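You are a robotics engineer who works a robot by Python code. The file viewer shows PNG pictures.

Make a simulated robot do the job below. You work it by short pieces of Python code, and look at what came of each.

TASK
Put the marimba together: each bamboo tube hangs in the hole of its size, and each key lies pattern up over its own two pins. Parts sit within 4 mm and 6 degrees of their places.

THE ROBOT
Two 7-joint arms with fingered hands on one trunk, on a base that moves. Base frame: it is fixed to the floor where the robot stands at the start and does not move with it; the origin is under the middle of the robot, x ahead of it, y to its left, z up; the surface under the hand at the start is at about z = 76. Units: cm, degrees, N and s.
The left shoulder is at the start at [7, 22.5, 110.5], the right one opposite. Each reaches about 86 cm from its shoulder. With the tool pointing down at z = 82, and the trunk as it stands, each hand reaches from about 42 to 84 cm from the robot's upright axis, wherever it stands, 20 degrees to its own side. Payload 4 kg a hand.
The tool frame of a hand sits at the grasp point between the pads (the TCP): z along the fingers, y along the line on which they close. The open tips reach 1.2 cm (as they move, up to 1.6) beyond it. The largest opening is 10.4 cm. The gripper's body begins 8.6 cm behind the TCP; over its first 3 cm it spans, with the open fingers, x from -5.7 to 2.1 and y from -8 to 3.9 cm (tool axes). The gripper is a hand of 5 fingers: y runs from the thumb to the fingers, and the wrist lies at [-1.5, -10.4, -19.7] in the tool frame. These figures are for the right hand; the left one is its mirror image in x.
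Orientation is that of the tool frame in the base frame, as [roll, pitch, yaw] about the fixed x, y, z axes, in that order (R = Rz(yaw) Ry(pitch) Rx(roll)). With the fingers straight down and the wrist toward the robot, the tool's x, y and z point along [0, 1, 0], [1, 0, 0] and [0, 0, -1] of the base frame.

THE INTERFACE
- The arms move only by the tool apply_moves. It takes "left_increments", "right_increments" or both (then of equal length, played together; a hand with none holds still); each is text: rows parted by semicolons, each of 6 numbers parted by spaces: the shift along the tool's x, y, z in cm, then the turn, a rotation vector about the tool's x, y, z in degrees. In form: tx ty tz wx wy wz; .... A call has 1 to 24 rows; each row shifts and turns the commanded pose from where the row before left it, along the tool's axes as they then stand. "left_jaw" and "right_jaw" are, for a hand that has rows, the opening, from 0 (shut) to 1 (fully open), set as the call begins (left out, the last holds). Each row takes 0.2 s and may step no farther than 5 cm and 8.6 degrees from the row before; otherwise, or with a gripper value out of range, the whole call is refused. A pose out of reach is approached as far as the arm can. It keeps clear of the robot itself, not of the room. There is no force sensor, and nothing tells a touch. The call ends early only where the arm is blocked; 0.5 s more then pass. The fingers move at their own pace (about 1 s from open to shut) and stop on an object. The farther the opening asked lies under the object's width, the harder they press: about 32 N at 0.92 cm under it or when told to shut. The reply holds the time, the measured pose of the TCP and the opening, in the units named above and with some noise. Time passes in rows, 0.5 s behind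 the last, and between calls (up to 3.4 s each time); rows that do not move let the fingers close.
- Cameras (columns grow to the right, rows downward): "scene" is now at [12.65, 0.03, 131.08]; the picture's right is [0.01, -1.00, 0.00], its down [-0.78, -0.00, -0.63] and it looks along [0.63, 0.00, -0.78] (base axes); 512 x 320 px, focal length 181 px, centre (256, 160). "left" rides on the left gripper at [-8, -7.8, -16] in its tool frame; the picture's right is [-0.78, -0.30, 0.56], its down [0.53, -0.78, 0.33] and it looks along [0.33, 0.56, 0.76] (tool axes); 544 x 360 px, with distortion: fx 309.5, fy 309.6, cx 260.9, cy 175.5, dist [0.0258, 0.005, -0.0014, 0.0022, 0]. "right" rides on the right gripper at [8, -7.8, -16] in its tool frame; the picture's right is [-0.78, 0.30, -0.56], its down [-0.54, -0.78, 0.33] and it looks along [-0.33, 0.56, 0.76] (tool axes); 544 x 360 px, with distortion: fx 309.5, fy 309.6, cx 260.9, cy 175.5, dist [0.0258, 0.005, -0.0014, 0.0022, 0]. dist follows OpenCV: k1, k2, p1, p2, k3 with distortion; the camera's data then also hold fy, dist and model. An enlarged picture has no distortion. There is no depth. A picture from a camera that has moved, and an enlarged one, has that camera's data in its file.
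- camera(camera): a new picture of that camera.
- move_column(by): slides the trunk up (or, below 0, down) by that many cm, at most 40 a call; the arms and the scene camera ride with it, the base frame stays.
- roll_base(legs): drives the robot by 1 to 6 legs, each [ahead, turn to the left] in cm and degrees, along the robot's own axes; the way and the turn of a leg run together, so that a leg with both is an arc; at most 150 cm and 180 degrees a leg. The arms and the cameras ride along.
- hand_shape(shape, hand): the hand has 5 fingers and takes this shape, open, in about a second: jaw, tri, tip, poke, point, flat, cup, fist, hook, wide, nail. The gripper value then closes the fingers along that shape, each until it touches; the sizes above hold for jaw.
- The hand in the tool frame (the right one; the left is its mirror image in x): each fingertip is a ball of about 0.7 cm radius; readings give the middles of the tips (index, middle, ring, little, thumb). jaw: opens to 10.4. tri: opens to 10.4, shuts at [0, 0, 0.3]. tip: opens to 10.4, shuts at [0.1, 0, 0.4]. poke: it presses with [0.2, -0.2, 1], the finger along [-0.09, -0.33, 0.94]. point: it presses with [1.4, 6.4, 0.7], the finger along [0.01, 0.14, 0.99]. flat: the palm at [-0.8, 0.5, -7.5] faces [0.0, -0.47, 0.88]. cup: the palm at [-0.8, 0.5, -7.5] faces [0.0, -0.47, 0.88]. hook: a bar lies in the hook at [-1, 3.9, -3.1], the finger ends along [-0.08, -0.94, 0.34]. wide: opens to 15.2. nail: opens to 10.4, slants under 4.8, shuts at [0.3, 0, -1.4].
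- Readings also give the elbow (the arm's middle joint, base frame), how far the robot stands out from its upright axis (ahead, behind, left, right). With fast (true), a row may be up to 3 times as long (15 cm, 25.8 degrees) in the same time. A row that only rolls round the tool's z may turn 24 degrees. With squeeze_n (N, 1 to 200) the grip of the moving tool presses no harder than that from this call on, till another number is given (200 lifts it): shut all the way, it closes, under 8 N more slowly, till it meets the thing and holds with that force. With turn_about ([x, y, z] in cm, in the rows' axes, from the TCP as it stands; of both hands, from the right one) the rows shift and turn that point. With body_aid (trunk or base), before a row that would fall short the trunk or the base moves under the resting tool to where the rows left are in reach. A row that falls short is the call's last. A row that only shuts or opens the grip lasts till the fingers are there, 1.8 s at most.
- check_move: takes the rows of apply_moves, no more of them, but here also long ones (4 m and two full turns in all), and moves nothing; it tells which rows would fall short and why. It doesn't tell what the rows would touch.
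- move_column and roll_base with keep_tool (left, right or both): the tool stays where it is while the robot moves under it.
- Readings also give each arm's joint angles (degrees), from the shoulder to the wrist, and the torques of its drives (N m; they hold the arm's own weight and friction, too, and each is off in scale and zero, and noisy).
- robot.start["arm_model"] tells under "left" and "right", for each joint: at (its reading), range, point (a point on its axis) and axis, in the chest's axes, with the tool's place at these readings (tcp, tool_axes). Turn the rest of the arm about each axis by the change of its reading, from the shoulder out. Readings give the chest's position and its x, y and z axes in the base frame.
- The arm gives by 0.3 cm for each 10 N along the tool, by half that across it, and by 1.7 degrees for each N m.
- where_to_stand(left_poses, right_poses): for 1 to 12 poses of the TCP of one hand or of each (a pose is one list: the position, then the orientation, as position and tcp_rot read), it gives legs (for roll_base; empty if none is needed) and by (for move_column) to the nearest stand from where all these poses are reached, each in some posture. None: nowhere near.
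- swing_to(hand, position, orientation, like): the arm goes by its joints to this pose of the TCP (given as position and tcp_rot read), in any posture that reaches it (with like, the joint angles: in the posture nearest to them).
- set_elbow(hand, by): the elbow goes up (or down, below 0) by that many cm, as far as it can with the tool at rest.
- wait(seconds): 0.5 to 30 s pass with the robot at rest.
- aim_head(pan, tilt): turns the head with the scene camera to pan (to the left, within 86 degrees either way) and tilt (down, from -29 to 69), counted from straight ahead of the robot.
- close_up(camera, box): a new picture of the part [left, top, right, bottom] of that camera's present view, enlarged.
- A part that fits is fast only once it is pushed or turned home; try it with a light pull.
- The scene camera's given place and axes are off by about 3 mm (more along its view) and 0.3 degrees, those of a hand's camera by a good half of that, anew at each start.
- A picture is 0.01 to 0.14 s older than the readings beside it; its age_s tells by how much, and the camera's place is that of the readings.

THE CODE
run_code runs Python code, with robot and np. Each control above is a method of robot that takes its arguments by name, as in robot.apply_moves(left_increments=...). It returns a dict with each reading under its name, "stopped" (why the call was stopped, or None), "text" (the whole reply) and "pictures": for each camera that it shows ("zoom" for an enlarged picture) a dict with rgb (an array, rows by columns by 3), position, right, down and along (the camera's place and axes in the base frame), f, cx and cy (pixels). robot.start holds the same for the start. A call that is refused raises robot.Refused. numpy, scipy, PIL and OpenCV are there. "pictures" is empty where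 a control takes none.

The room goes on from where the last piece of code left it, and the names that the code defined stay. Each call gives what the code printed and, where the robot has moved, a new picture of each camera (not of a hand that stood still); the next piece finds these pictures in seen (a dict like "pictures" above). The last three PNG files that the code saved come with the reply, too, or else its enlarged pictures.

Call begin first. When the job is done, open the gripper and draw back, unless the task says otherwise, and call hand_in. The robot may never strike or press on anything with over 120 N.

Request:
begin()

```text
The code runs in /workdir/runs/start0.
time_s: 0.0
left_position: [55.35, 25.72, 106.3]
left_tcp_rot: [-180.0, 0.0, 89.9]
left_finger_gap: 10.37
left_shape: jaw
left_fingertips: [[-0.63, 5.83, 0.34], [1.06, 5.83, 0.38], [2.82, 6.03, 0.01], [4.29, 5.77, -1.89], [0.02, -5.94, 0.19]]
left_joint angles: [68.8, 40.6, -29.4, 107.3, 52.9, -111.8, 36.3]
left_joint torques: [16.0, 3.86, 5.64, 1.41, -0.6, 0.7, -0.17]
left_elbow: [31.66, 43.32, 102.83]
right_position: [60.66, -18.75, 112.09]
right_tcp_rot: [-179.9, 0.0, 90.0]
right_finger_gap: 10.34
right_shape: jaw
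right_fingertips: [[0.62, 5.82, 0.31], [-1.07, 5.88, 0.36], [-2.79, 5.95, -0.04], [-4.33, 5.69, -1.89], [-0.03, -5.97, 0.18]]
right_joint angles: [94.6, 35.5, -57.5, 89.7, -116.4, 100.9, -135.9]
right_joint torques: [12.01, -1.29, 9.19, -1.17, -0.3, -0.35, -0.19]
right_elbow: [34.81, -40.1, 113.73]
trunk travel left (down, up): [-60.0, 34.0]
robot x, y, heading: [0.46, -0.08, 0.0]
stands out: [68.3, 27.0, 51.3, 48.3]
chest position: [-0.01, -0.07, 110.51]
chest axes: [[1.0, 0.0, -0.0002], [0.0, 1.0, 0.0], [0.0002, 0.0, 1.0]]
head pan, tilt: [0.3, 50.9]
at 0 s; pictures: scene, right, left
```

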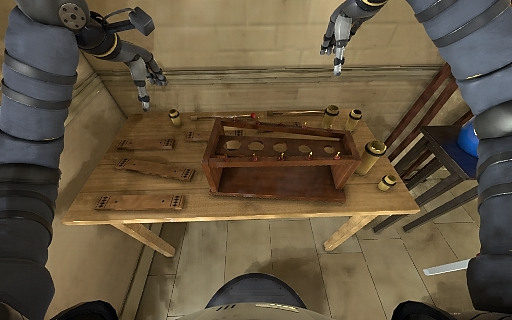

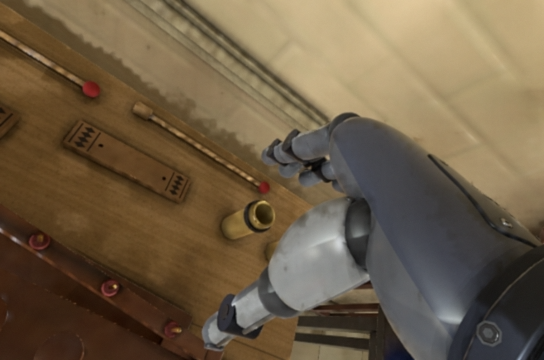

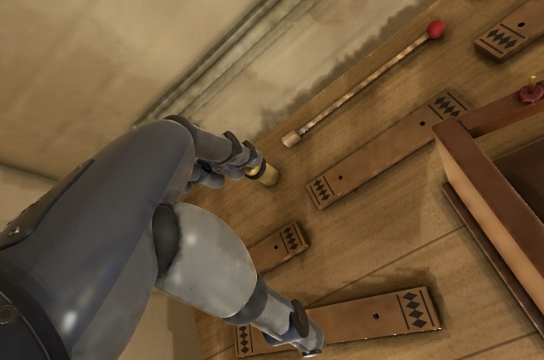

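```python
import json
print(robot.start.keys())
print(robot.start['arm_model'])
from PIL import Image
def save(p,name,scale=1):
    im=Image.fromarray(np.asarray(p['rgb']).astype(np.uint8))
    if scale!=1: im=im.resize((int(im.width*scale),int(im.height*scale)),Image.LANCZOS)
    im.save(name)
Z={}
for n,b in dict(a=[190,95,370,207],b=[60,100,230,225],c=[300,95,430,215]).items():
    r=robot.close_up(camera='scene',box=b)
    Z[n]=r['pictures']['zoom']
    print({k:(v if k!='rgb' else v.shape) for k,v in Z[n].items()})
    save(Z[n],n+'.png')
print(r['text'])
```

```text
dict_keys(['stopped', 'text', 'time_s', 'left_position', 'left_tcp_rot', 'left_finger_gap', 'left_shape', 'left_fingertips', 'left_joint angles', 'left_joint torques', 'left_elbow', 'right_position', 'right_tcp_rot', 'right_finger_gap', 'right_shape', 'right_fingertips', 'right_joint angles', 'right_joint torques', 'right_elbow', 'trunk travel left (down, up)', 'robot x, y, heading', 'stands out', 'chest position', 'chest axes', 'head pan, tilt', 'pictures', 'arm_model'])
{'left': {'at': [68.83, 40.64, -29.39, 107.26, 52.94, -111.8, 36.28], 'range': [[-66.0, 170.0], [-23.0, 147.0], [-147.0, 147.0], [2.0, 144.0], [-164.0, 164.0], [-115.0, 115.0], [-172.0, 172.0]], 'point': [[6.98, 15.5, 0.01], [6.98, 22.5, 0.01], [13.98, 28.94, -2.7], [31.56, 43.24, -7.63], [36.99, 38.82, -0.33], [44.89, 27.25, 15.42], [48.2, 27.25, 11.02]], 'axis': [[0.0, -1.0, 0.0], [0.3609, 0.0, 0.9326], [-0.7077, -0.6513, 0.2738], [0.3521, -0.6612, -0.6625], [-0.3749, 0.5489, -0.7471], [-0.4722, -0.8066, -0.3557], [-0.6016, -0.0001, 0.7988]], 'slides': [False, False, False, False, False, False, False], 'tcp': [55.33, 25.75, -4.31], 'tool_axes': [[-0.0006, 1.0, -0.0003], [1.0, 0.0006, -0.0003], [-0.0003, -0.0003, -1.0]]}, 'right': {'at':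 [94.6, 35.52, -57.47, 89.74, -116.4, 100.92, -135.89], 'range': [[-66.0, 170.0], [-23.0, 147.0], [-147.0, 147.0], [2.0, 144.0], [-164.0, 164.0], [-115.0, 115.0], [-172.0, 172.0]], 'point': [[6.98, -15.5, 0.01], [6.98, -22.5, 0.01], [15.01, -28.26, 0.65], [34.64, -40.3, 3.32], [40.71, -34.69, 9.15], [50.17, -20.28, 21.29], [53.48, -20.28, 16.89]], 'axis': [[0.0, -1.0, 0.0], [0.0804, 0.0, -0.9968], [0.8113, -0.581, 0.0654], [-0.3791, -0.4377, 0.8153], [0.4488, 0.6836, 0.5756], [-0.5563, 0.7178, -0.4187], [0.6017, 0.0005, -0.7987]], 'slides': [False, False, False, False, False, False, False], 'tcp': [60.61, -18.77, 1.56], 'tool_axes': [[-0.0005, 1.0, 0.0002], [1.0, 0.0005, -0.0001], [-0.0001, 0.0002, -1.0]]}}
{'position': array([1.2650e+01, 3.0000e-02, 1.3108e+02]), 'right': array([ 0.0052, -1.    ,  0.    ]), 'down': array([-0.7761, -0.0041, -0.6306]), 'along': array([ 0.6306,  0.0033, -0.7761]), 'f': 515.7, 'cx': 187.7, 'cy': 185.6, 'age_s': 0.03, 'rgb': (320, 512, 3)}
{'position': array([1.2650e+01, 3.0000e-02, 1.3108e+02]), 'right': array([ 0.0052, -1.    ,  0.    ]), 'down': array([-0.7761, -0.0041, -0.6306]), 'along': array([ 0.6306,  0.0033, -0.7761]), 'f': 464.1, 'cx': 540.2, 'cy': 153.6, 'age_s': 0.03, 'rgb': (320, 512, 3)}
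{'position': array([1.2650e+01, 3.0000e-02, 1.3108e+02]), 'right': array([ 0.0052, -1.    ,  0.    ]), 'down': array([-0.7761, -0.0041, -0.6306]), 'along': array([ 0.6306,  0.0033, -0.7761]), 'f': 483.4, 'cx': -34.7, 'cy': 173.3, 'age_s': 0.03, 'rgb': (320, 512, 3)}
2.67 times; it has an f, cx and cy of its own
at 0 s; pictures: a.png, b.png, c.png
```

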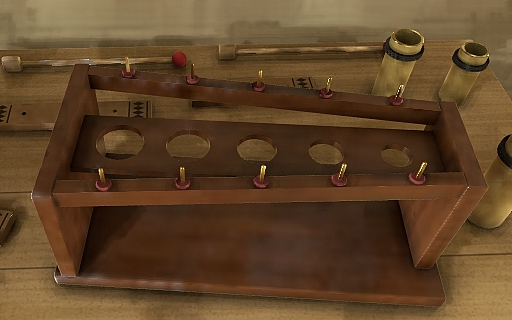

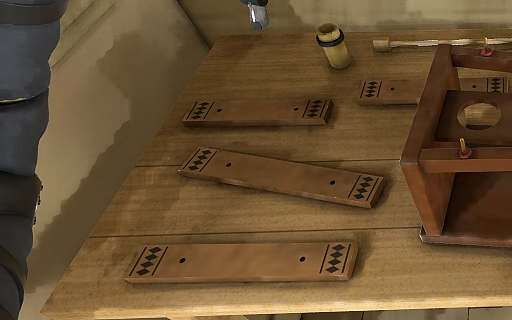

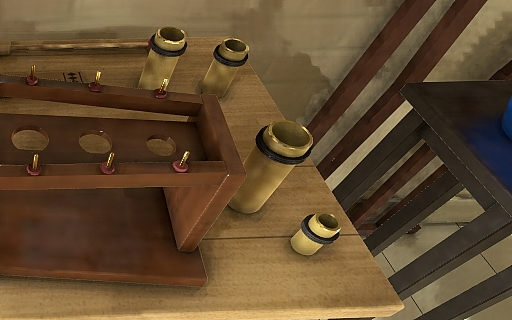

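```python
import cv2, pickle
from scipy.spatial.transform import Rotation as Rot
np.set_printoptions(precision=2,suppress=True,linewidth=160)
def ray(p,u,v):
    if 'dist' in p and p.get('dist') is not None:
        K=np.array([[p['f'],0,p['cx']],[0,p.get('fy',p['f']),p['cy']],[0,0,1.]])
        x,y=cv2.undistortPoints(np.array([[[u,v]]],float),K,np.array(p['dist'],float))[0,0]
    else:
        x=(u-p['cx'])/p['f'];y=(v-p['cy'])/p['f']
    d=np.array(p['right'])*x+np.array(p['down'])*y+np.array(p['along'])
    return np.array(p['position'],float),d/np.linalg.norm(d)
def onz(p,u,v,z):
    o,d=ray(p,u,v);return o+d*(z-o[2])/d[2]
def proj(p,X):
    X=np.atleast_2d(np.array(X,float))-np.array(p['position'])
    c=np.stack([X@np.array(p['right']),X@np.array(p['down']),X@np.array(p['along'])],1)
    if 'dist' in p and p.get('dist') is not None:
        K=np.array([[p['f'],0,p['cx']],[0,p.get('fy',p['f']),p['cy']],[0,0,1.]])
        return cv2.projectPoints(c,np.zeros(3),np.zeros(3),K,np.array(p['dist'],float))[0][:,0]
    return np.stack([p['cx']+p['f']*c[:,0]/c[:,2],p['cy']+p['f']*c[:,1]/c[:,2]],1)
def tri(obs):
    A=np.zeros((3,3));b=np.zeros(3);rs=[]
    for p,u,v in obs:
        o,d=ray(p,u,v);M=np.eye(3)-np.outer(d,d);A+=M;b+=M@o;rs.append((o,M))
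    X=np.linalg.solve(A,b)
    return X,np.array([np.linalg.norm(M@(X-o)) for o,M in rs])
def zoom(cam,box,name=None,scale=2):
    p=robot.close_up(camera=cam,box=[int(round(x)) for x in box])['pictures']['zoom']
    if name: save(p,name+'.png',scale); Z[name]=p
    return p
zoom('scene',[200,110,290,166],'f1');zoom('scene',[275,115,365,171],'f2');zoom('scene',[160,100,250,156],'f3')
print({k:(v if k!='rgb' else v.shape) for k,v in robot.start['pictures']['left'].items()})
```

```text
{'position': array([ 47.59,  17.67, 122.13]), 'right': array([-0.3 , -0.78, -0.56]), 'down': array([-0.78,  0.53, -0.33]), 'along': array([ 0.56,  0.33, -0.76]), 'f': 309.5, 'cx': 260.9, 'cy': 175.5, 'fy': 309.6, 'dist': array([ 0.03,  0.01, -0.  ,  0.  ,  0.  ]), 'model': 'radial', 'age_s': 0.039, 'rgb': (360, 544, 3)}
at 0 s; pictures: f1.png, f2.png, f3.png
```

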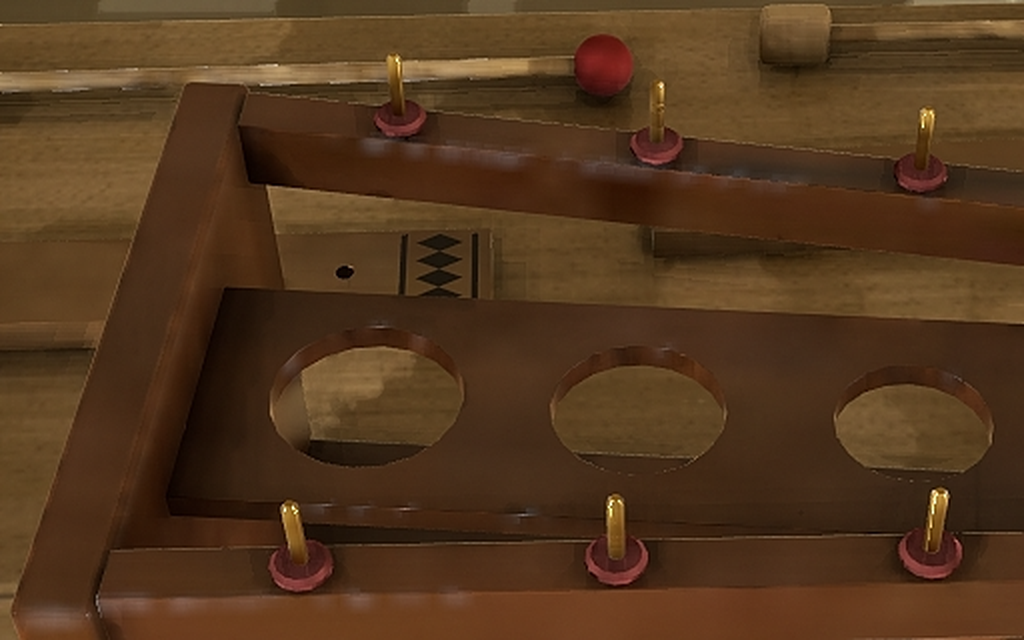

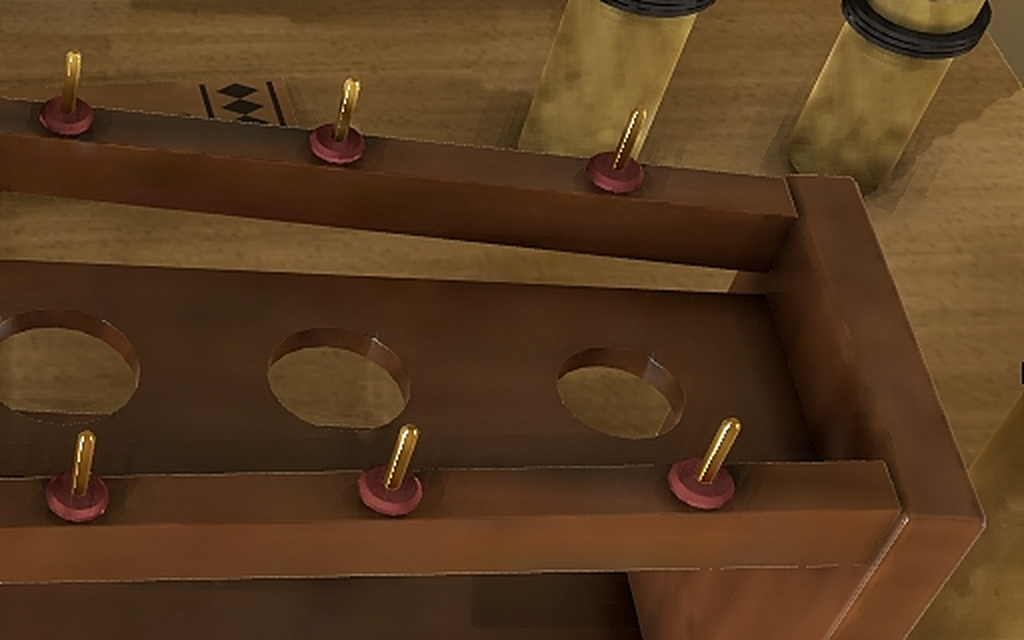

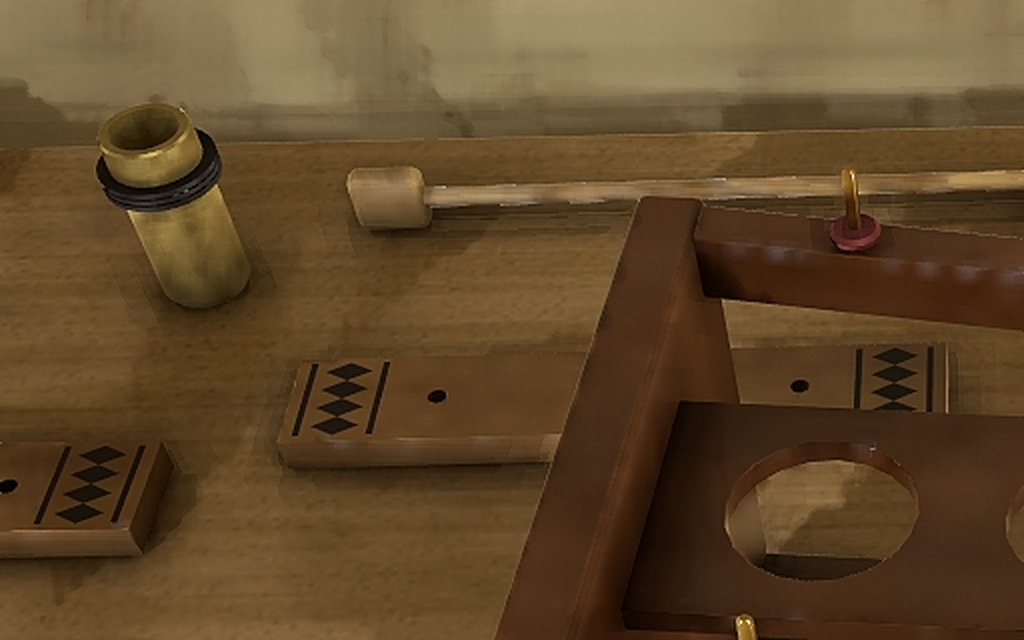

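```python
import time
def mosaic(cam,box,S=6):
    # returns an undistorted picture dict of the box at S times
    base=robot.camera(camera=cam)['pictures'][cam]
    H,W=base['rgb'].shape[:2]
    l,t,r,b=box
    tw,th=W/S,H/S
    nx=int(np.ceil((r-l)/(tw-4)));ny=int(np.ceil((b-t)/(th-4)))
    f=base['f']*S
    out=np.zeros((int((b-t)*S),int((r-l)*S),3),np.uint8)
    cx=(base['cx']-l)*S;cy=(base['cy']-t)*S
    P=None
    for j in range(ny):
        for i in range(nx):
            x0=min(max(0,l+i*(tw-4)-2),W-tw);y0=min(max(0,t+j*(th-4)-2),H-th)
            p=robot.close_up(camera=cam,box=[int(x0),int(y0),int(x0+tw),int(y0+th)])['pictures']['zoom']
            if P is None: P=p
            Rm=np.array([P['right'],P['down'],P['along']]);Rp=np.array([p['right'],p['down'],p['along']])
            Km=np.array([[f,0,cx],[0,f,cy],[0,0,1]]);Kp=np.array([[p['f'],0,p['cx']],[0,p['f'],p['cy']],[0,0,1]])
            Hm=Km@Rm@np.linalg.inv(Rp)@np.linalg.inv(Kp)
            w=cv2.warpPerspective(np.asarray(p['rgb']),Hm,(out.shape[1],out.shape[0]),flags=cv2.INTER_CUBIC)
            m=cv2.warpPerspective(np.pad(np.ones((p['rgb'].shape[0]-4,p['rgb'].shape[1]-4),np.uint8),2),Hm,(out.shape[1],out.shape[0]),flags=cv2.INTER_NEAREST)
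            out[m>0]=w[m>0]
    return dict(rgb=out,position=np.array(P['position']),right=np.array(P['right']),down=np.array(P['down']),along=np.array(P['along']),f=f,cx=cx,cy=cy)
t0=time.time()
M0=mosaic('scene',[60,95,430,225])
print(time.time()-t0)
save(M0,'m0.png')
```

```text
8.251790285110474
at 0 s; pictures: none, as the robot has not moved
```

View /workdir/runs/start0/m0.png

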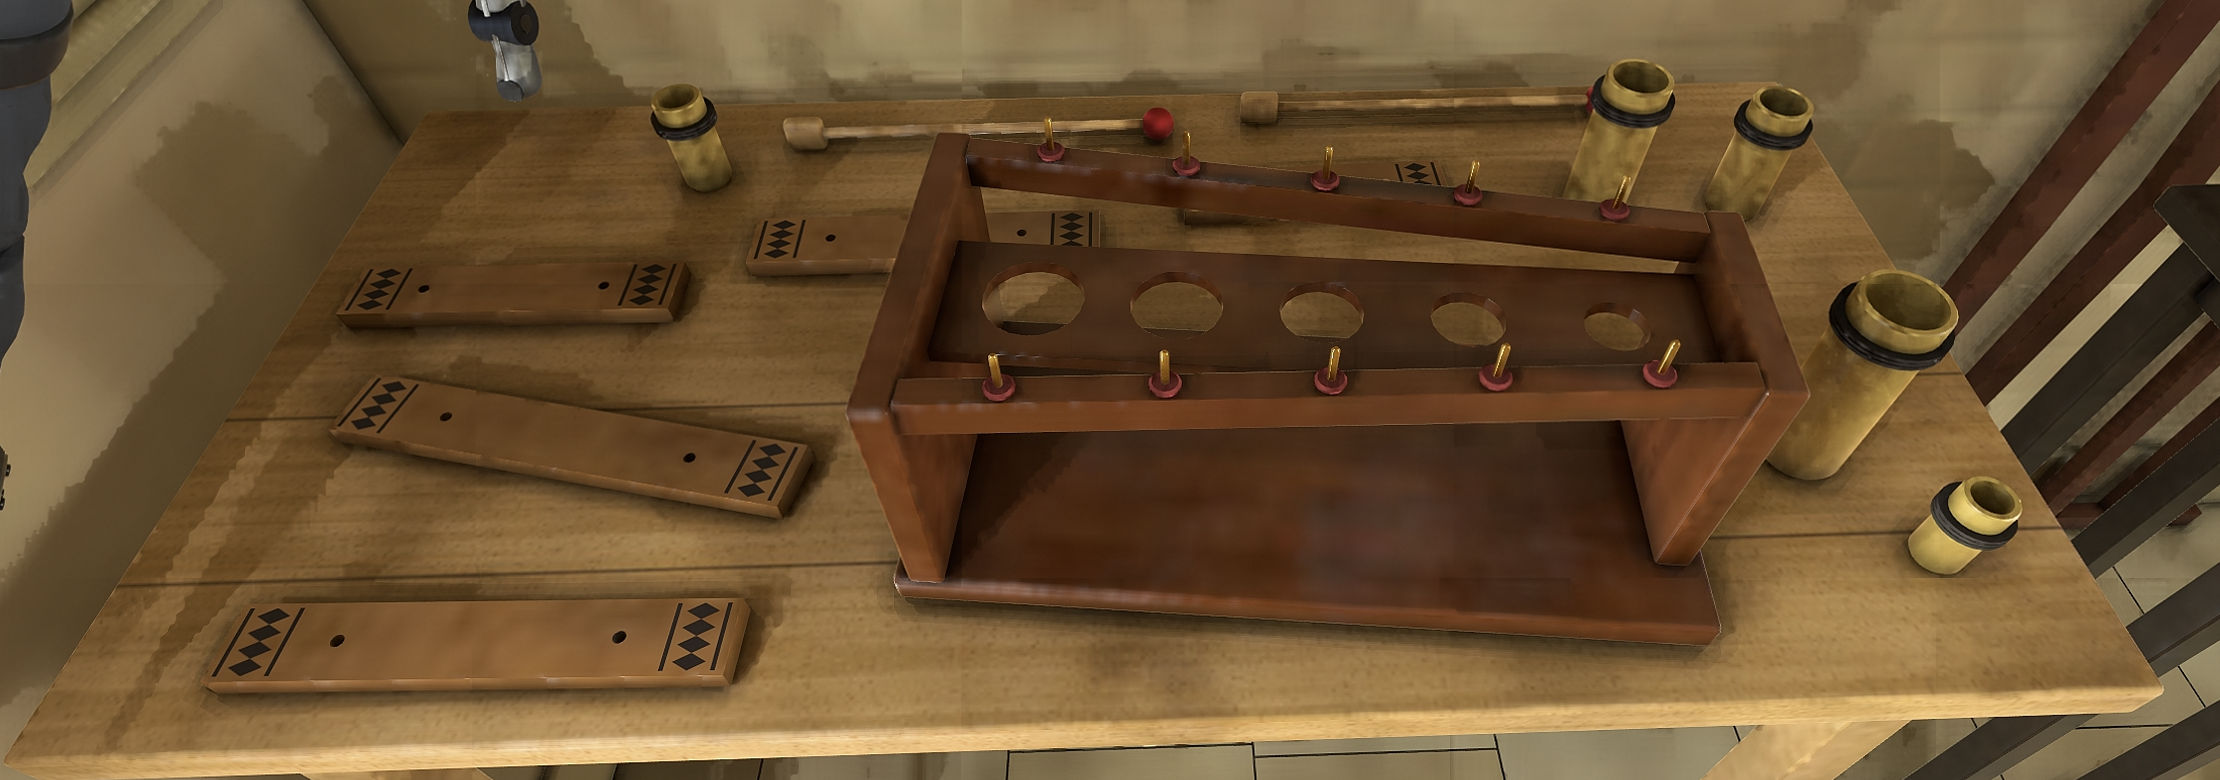

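```python
S0=robot.start['pictures']
r=robot.move_column(by=25)
print(r['text'])
r=robot.aim_head(pan=0,tilt=58)
print(r['text'])
```

```text
time_s: 3.6
left_position: [55.48, 25.72, 130.99]
left_tcp_rot: [-179.9, 0.0, 89.9]
left_finger_gap: 10.37
left_shape: jaw
left_fingertips: [[-0.63, 5.83, 0.34], [1.06, 5.83, 0.38], [2.82, 6.03, 0.01], [4.29, 5.77, -1.89], [0.02, -5.94, 0.19]]
left_joint angles: [68.8, 40.6, -29.3, 107.3, 52.9, -111.9, 36.2]
left_joint torques: [16.5, 3.24, 5.67, 1.29, -0.51, 0.62, -0.2]
left_elbow: [31.65, 43.2, 127.88]
right_position: [60.64, -18.94, 136.99]
right_tcp_rot: [-179.8, 0.0, 90.0]
right_finger_gap: 10.34
right_shape: jaw
right_fingertips: [[0.62, 5.82, 0.31], [-1.07, 5.88, 0.36], [-2.79, 5.95, -0.04], [-4.33, 5.69, -1.89], [-0.03, -5.97, 0.18]]
right_joint angles: [94.6, 35.5, -57.5, 89.8, -116.4, 100.9, -135.9]
right_joint torques: [12.44, -2.07, 9.07, -0.92, -0.35, -0.32, -0.24]
right_elbow: [34.54, -40.19, 138.49]
trunk travel left (down, up): [-85.0, 9.0]
robot x, y, heading: [0.46, -0.08, 0.0]
stands out: [68.3, 27.0, 51.3, 48.3]
chest position: [0.1, -0.06, 135.42]
chest axes: [[1.0, 0.0, -0.0006], [0.0, 1.0, -0.0001], [0.0006, 0.0001, 1.0]]
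head pan, tilt: [0.3, 50.9]
time_s: 4.7
left_position: [55.39, 25.87, 131.09]
left_tcp_rot: [-180.0, 0.0, 89.9]
left_finger_gap: 10.37
left_shape: jaw
left_fingertips: [[-0.63, 5.83, 0.34], [1.06, 5.83, 0.38], [2.82, 6.03, 0.01], [4.29, 5.77, -1.89], [0.02, -5.94, 0.19]]
left_joint angles: [68.9, 40.6, -29.3, 107.2, 52.9, -111.9, 36.2]
left_joint torques: [16.08, 3.52, 5.62, 1.38, -0.59, 0.69, -0.17]
left_elbow: [31.65, 43.2, 127.88]
right_position: [60.63, -18.69, 137.1]
right_tcp_rot: [-179.9, 0.0, 90.0]
right_finger_gap: 10.34
right_shape: jaw
right_fingertips: [[0.62, 5.82, 0.31], [-1.07, 5.88, 0.36], [-2.79, 5.95, -0.04], [-4.33, 5.69, -1.89], [-0.03, -5.97, 0.18]]
right_joint angles: [94.7, 35.4, -57.5, 89.6, -116.4, 101.0, -135.9]
right_joint torques: [11.8, -1.03, 8.88, -0.91, -0.39, -0.46, -0.16]
right_elbow: [34.71, -40.12, 138.64]
trunk travel left (down, up): [-85.0, 9.0]
robot x, y, heading: [0.46, -0.08, 0.0]
stands out: [68.3, 27.0, 51.3, 48.3]
chest position: [0.06, -0.07, 135.43]
chest axes: [[1.0, 0.0, -0.0002], [0.0, 1.0, 0.0], [0.0002, 0.0, 1.0]]
head pan, tilt: [0.1, 57.9]
at 5 s; pictures: scene, right, left
```

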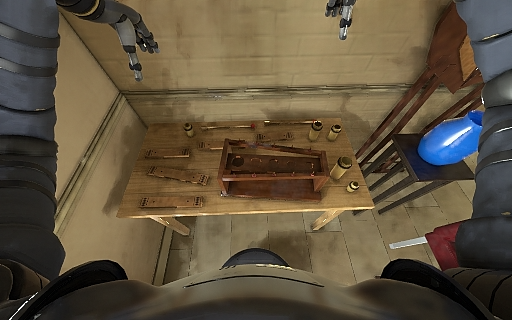

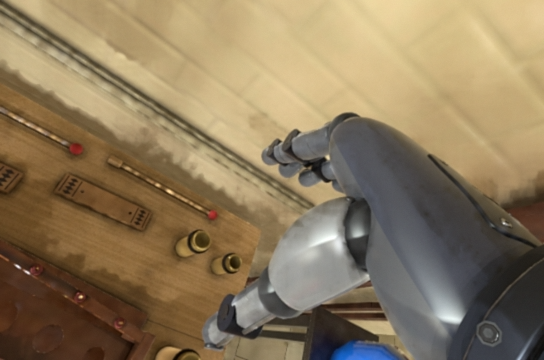

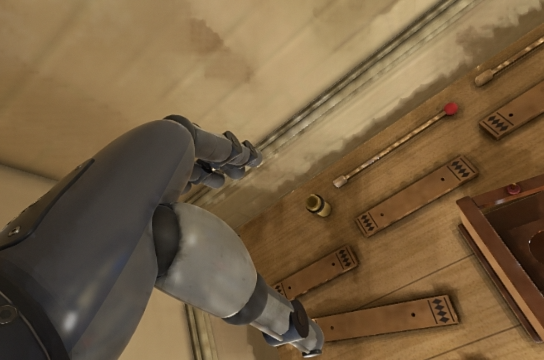

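```python
M1=mosaic('scene',[115,112,380,220])
save(M1,'m1.png')
print(M1['position'],M1['along'],M1['rgb'].shape)
```

```text
[ 11.93  -0.   155.11] [ 0.53  0.   -0.85] (648, 1590, 3)
at 5 s; pictures: m1.png
```

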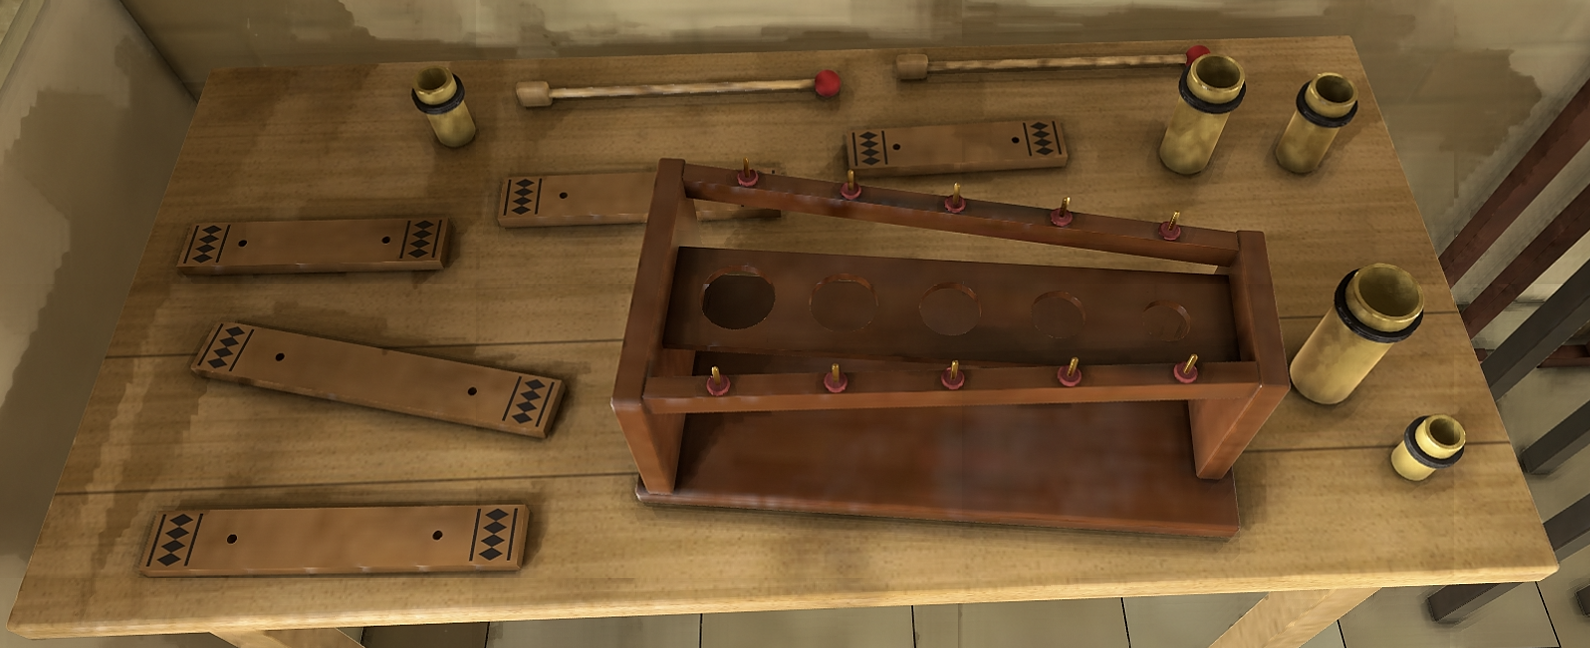

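View /workdir/runs/start0/m1.png

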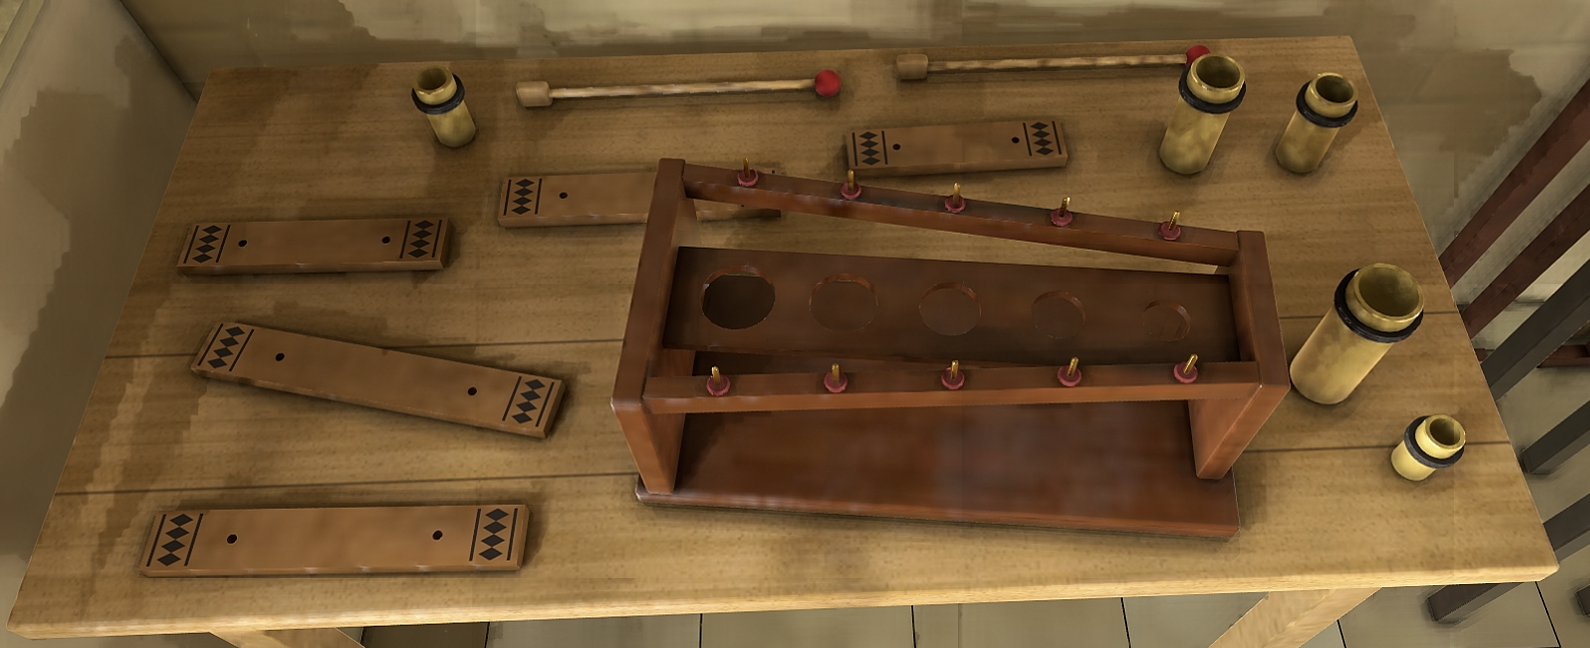

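```python
pts={
'kA1':((337,640),(231.5,538.5)),'kA2':((619,637),(437,535)),
'kB1':((446,416.5),(279.5,357)),'kB2':((689,457.5),(472,391)),
'kC1':((423.5,288.5),(242.5,243)),'kC2':((603.5,285.5),(385.5,240)),
'kD1':((830.5,238),(563,195)),
'tblFL':((5,765),(8,626)),'tblFR':((2163,688),(1558,567)),'tblBL':((427,113),(211,71)),'tblBR':((1775,82),(1350,36)),
'pf1':((993,355),(715,367)),'pf2':((1163,351),(835,365)),'pf3':((1335,348),(954,361)),'pf4':((1505,345),(1074,358)),'pf5':((1675,341),(1193,355)),
'pb1':((1047,118),(745,158)),'pb2':((1187,133),(851,171)),'pb3':((1329,148),(957,184)),'pb4':((1476,163),(1066,198)),'pb5':((1626,177),(1176,212)),
'wf1':((998,385),(718,384)),'wf5':((1660,372),(1185,371)),'wb1':((1050,150),(747,177)),'wb5':((1614,208),(1169,230)),
'h1':((1033,298),(738,298)),'h2':((1176,305),(843,303)),'h3':((1321,312),(950,309)),'h4':((1468,319),(1058,315)),'h5':((1617,326),(1166,321)),
'T1':((1906,301),(1389,290)),'T2':((1640,77),(1217,72)),'T3':((1783,103),(1333,88)),'T4':((677,97),(433,79)),'T5':((1992,497),(1444,431)),
}
for k,(a,b) in pts.items():
    X,e=tri([(M0,*a),(M1,*b)]);print(k,X,e)
```

```text
kA1 [38.98 45.56 76.9 ] [0.04 0.04]
kA2 [39.27 30.39 76.86] [0.03 0.03]
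kB1 [54.26 46.23 76.89] [0.05 0.05]
kB2 [51.05 29.9  77.09] [0.02 0.02]
kC1 [65.52 52.63 76.85] [0.02 0.02]
kC2 [65.84 40.21 76.88] [0.04 0.04]
kD1 [70.76 25.4  76.85] [0.04 0.04]
tblFL [33.03 61.25 74.66] [0.08 0.08]
tblFR [ 37.29 -52.8   75.71] [0.02 0.02]
tblBL [87.   62.63 75.53] [0.09 0.09]
tblBR [ 91.69 -50.64  75.7 ] [0.06 0.06]
pf1 [43.51  8.13 95.46] [0.01 0.01]
pf2 [43.45  0.73 95.82] [0.02 0.02]
pf3 [43.84 -6.68 95.63] [0.02 0.02]
pf4 [ 44.09 -14.12  95.58] [0. 0.]
pf5 [ 44.22 -21.49  95.74] [0. 0.]
pb1 [59.82  7.07 95.68] [0.01 0.01]
pb2 [58.81 -0.3  95.52] [0. 0.]
pb3 [57.78 -7.62 95.39] [0.01 0.01]
pb4 [ 56.54 -14.98  95.46] [0.01 0.01]
pb5 [ 55.21 -22.19  95.68] [0.01 0.01]
wf1 [43.16  8.08 93.83] [0.01 0.01]
wf5 [ 44.17 -21.52  93.71] [0. 0.]
wb1 [59.73  7.09 93.65] [0.01 0.01]
wb5 [ 55.1  -22.18  93.74] [0.02 0.02]
h1 [51.28  7.52 90.94] [0.01 0.01]
h2 [51.    0.24 90.76] [0.01 0.01]
h3 [50.48 -7.12 90.83] [0.01 0.01]
h4 [ 49.99 -14.49  90.87] [0.03 0.03]
h5 [ 49.46 -21.8   90.97] [0.02 0.02]
T1 [ 53.35 -38.95  88.79] [0.03 0.03]
T2 [ 76.07 -31.23  87.03] [0.01 0.01]
T3 [ 76.29 -41.94  84.81] [0.05 0.05]
T4 [78.87 36.69 83.12] [0.03 0.03]
T5 [ 45.48 -43.91  81.79] [0.01 0.01]
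at 5 s; pictures: none, as the robot has not moved
```

```python
def crop(p,box,s=3,name=None,circles=(),points=(),lines=(),grid=20):
    l,t,r,b=[int(x) for x in box]
    H,W=p['rgb'].shape[:2]
    l=max(l,0);t=max(t,0);r=min(r,W);b=min(b,H)
    im=cv2.resize(np.ascontiguousarray(p['rgb'][t:b,l:r]),None,fx=s,fy=s,interpolation=cv2.INTER_CUBIC)
    T=lambda uv:((np.array(uv)-[l,t]+0.5)*s-0.5)
    for c in circles:
        C,rad=np.array(c[0],float),c[1]
        a=np.linspace(0,2*np.pi,48,endpoint=False)
        for q in T(proj(p,C+rad*np.stack([np.cos(a),np.sin(a),0*a],1))):
            cv2.circle(im,(int(q[0]*16),int(q[1]*16)),16,c[2] if len(c)>2 else (0,255,255),-1,cv2.LINE_AA,4)
    for X in points:
        q=T(proj(p,X))[0]
        cv2.drawMarker(im,(int(round(q[0])),int(round(q[1]))),(0,255,0),cv2.MARKER_CROSS,9,1)
    for A,B in lines:
        q=T(proj(p,[A,B]))
        cv2.line(im,tuple((q[0]*16).astype(int).tolist()),tuple((q[1]*16).astype(int).tolist()),(0,255,255),1,cv2.LINE_AA,4)
    if grid:
        for u in range(-(-l//grid)*grid,r,grid):
            x=int(round((u-l+.5)*s-.5));cv2.line(im,(x,0),(x,8),(255,255,255),1);cv2.putText(im,str(u),(x-12,20),0,0.35,(255,255,255),1)
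        for v in range(-(-t//grid)*grid,b,grid):
            y=int(round((v-t+.5)*s-.5));cv2.line(im,(0,y),(8,y),(255,255,255),1);cv2.putText(im,str(v),(10,y+4),0,0.35,(255,255,255),1)
    if name: Image.fromarray(im).save(name+'.png')
    return im
def hcat(ims,name):
    h=max(i.shape[0] for i in ims)
    Image.fromarray(np.hstack([np.pad(i,((0,h-i.shape[0]),(0,4),(0,0))) for i in ims])).save(name+'.png')
TU={1:([53.35,-38.95,88.79],2.4),2:([76.07,-31.23,87.03],2.15),3:([76.29,-41.94,84.81],1.9),4:([78.87,36.69,83.12],1.65),5:([45.48,-43.91,81.79],1.4)}
def tubeim(p,k,s=3):
    C,rad=TU[k];C=np.array(C)
    uv=proj(p,[C,[C[0],C[1],75.7]])
    box=[uv[:,0].min()-70,uv[:,1].min()-50,uv[:,0].max()+70,uv[:,1].max()+50]
    return crop(p,box,s,circles=[(C,rad),(C-[0,0,1.5],rad+.45,(255,0,255)),([C[0],C[1],75.7],rad)])
hcat([tubeim(M0,k) for k in (1,5)],'t1');hcat([tubeim(M0,k) for k in (2,3,4)],'t2')
p=seen['scene']
for uv in [(163,280),(172,250),(180,225)]: print('floor/wall left',onz(p,*uv,0))
HO={1:([51.28,7.52,90.9],2.6),2:([50.9,0.24,90.9],2.35),3:([50.44,-7.12,90.9],2.1),4:([49.99,-14.49,90.9],1.85),5:([49.5,-21.8,90.9],1.6)}
crop(M0,[960,240,1680,370],2.2,'t3',circles=list(HO.values()));
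```

```text
floor/wall left [ 7.94 66.36  0.  ]
floor/wall left [27.21 64.69  0.  ]
floor/wall left [45.77 62.68  0.  ]
at 5 s; pictures: t1.png, t2.png, t3.png
```

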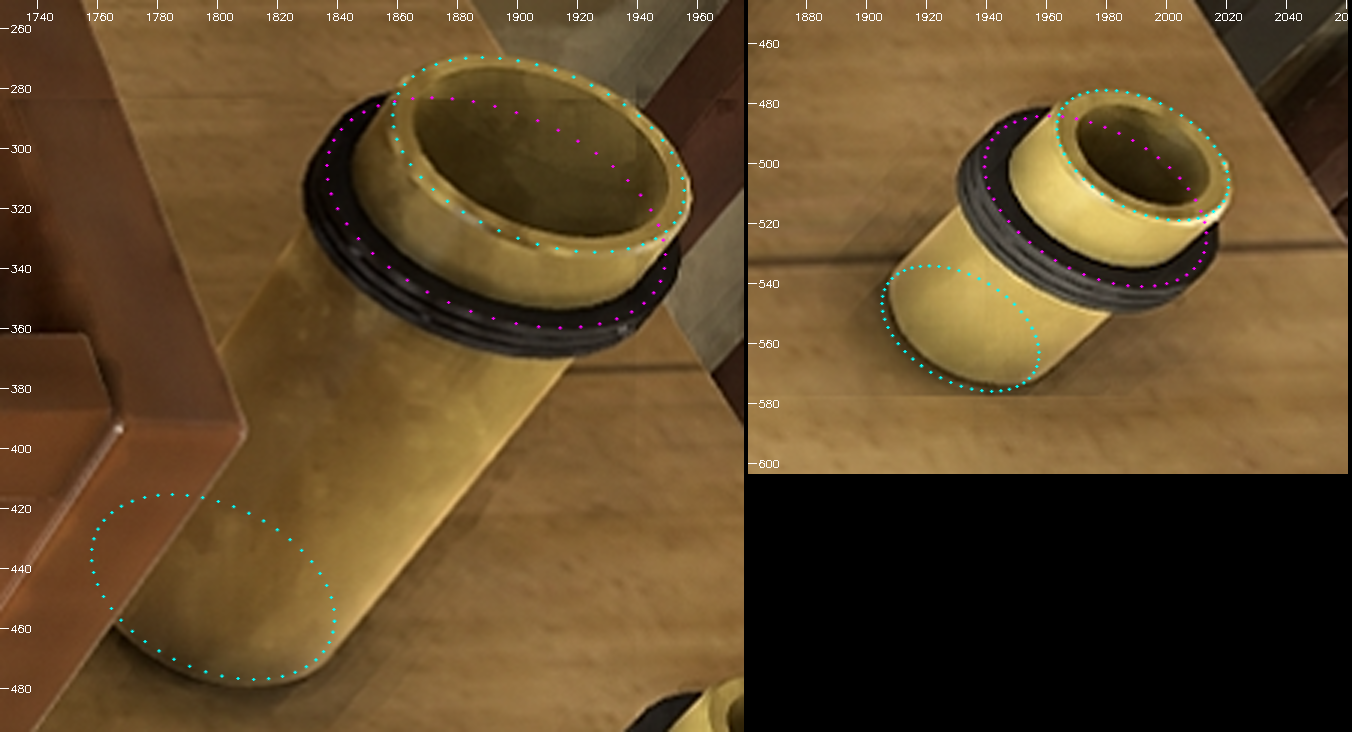

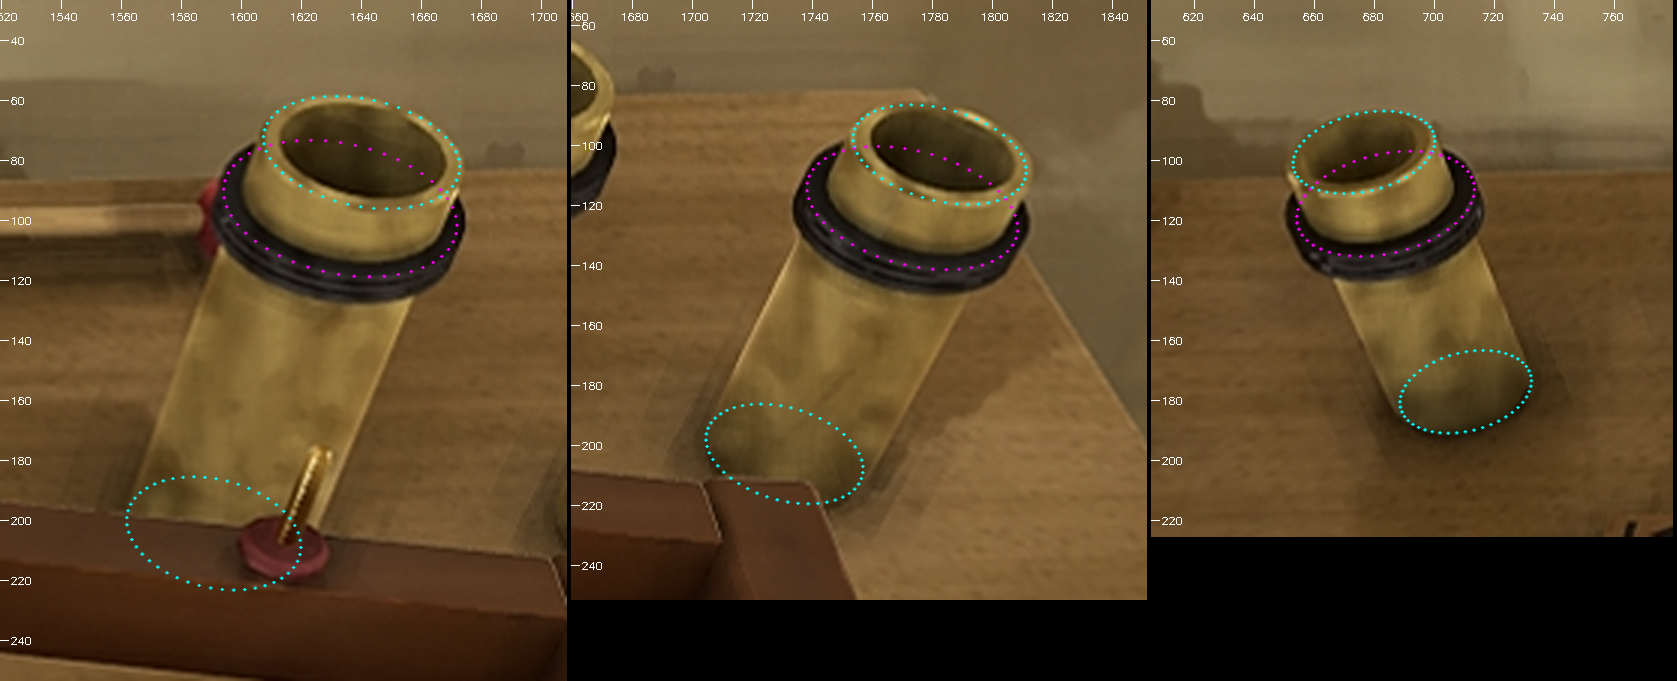

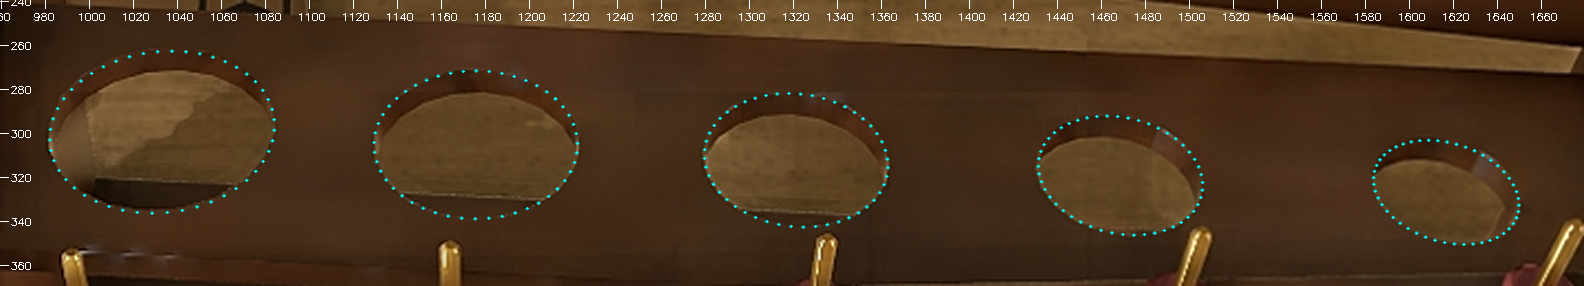

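```python
Z6='0 0 0 0 0 0'
for sh in ['tri','jaw']:
    r=robot.hand_shape(shape=sh,hand='right')
    print(sh,r['right_finger_gap'],r['right_fingertips'])
    for j in [0.75,0.6,0.45,0.3]:
        r=robot.apply_moves(right_increments=Z6,right_jaw=j)
        print(j,r['right_finger_gap'],r['right_fingertips'],r['time_s'])
        if j==0.45:
            save(robot.camera(camera='right')['pictures']['right'],sh+'.png',2)
r=robot.camera(camera='right');print(r.keys())
```

```text
tri 10.2 [[0.88, 5.77, 0.24], [-0.87, 5.9, 0.39], [-2.49, -0.78, -4.96], [-3.62, -0.87, -5.46], [-0.03, -5.97, 0.18]]
0.75 7.76 [[0.82, 4.6, 0.4], [-0.91, 4.45, 0.41], [-2.59, -0.73, -5.51], [-3.67, -0.8, -6.16], [0.03, -4.64, 0.36]] 6.7
0.6 6.12 [[0.9, 3.62, 0.37], [-0.89, 3.88, 0.44], [-2.59, -0.73, -5.51], [-3.67, -0.8, -6.16], [-0.01, -3.76, 0.22]] 8.0
0.45 4.68 [[0.97, 3.09, 0.47], [-0.95, 3.02, 0.28], [-2.59, -0.73, -5.51], [-3.67, -0.75, -6.11], [0.0, -3.14, 0.33]] 9.2
0.3 2.97 [[0.93, 2.23, 0.38], [-0.99, 2.37, 0.43], [-2.59, -0.73, -5.51], [-3.61, -0.83, -6.03], [0.01, -2.25, 0.28]] 10.4
jaw 10.14 [[0.63, 5.83, 0.23], [-1.09, 5.82, 0.5], [-2.79, 5.14, 0.17], [-4.15, 4.6, -1.45], [0.0, -5.93, 0.22]]
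0.75 7.67 [[0.59, 4.58, 0.49], [-1.14, 4.54, 0.42], [-2.79, 4.65, -0.02], [-4.17, 4.52, -1.26], [-0.02, -4.72, 0.22]] 12.4
0.6 6.06 [[0.65, 3.77, 0.39], [-1.13, 3.91, 0.37], [-2.81, 3.88, -0.04], [-4.29, 3.8, -1.1], [-0.04, -3.75, 0.28]] 13.6
0.45 4.7 [[0.56, 3.06, 0.38], [-1.1, 3.12, 0.34], [-2.73, 3.13, -0.02], [-4.3, 3.26, -1.18], [0.05, -3.06, 0.39]] 14.8
0.3 3.19 [[0.58, 2.23, 0.39], [-1.14, 2.34, 0.36], [-2.7, 2.36, 0.02], [-4.18, 2.55, -1.16], [-0.01, -2.31, 0.27]] 16.2
dict_keys(['stopped', 'text', 'taken', 'pictures'])
at 16 s; pictures: scene, right, tri.png, jaw.png
```

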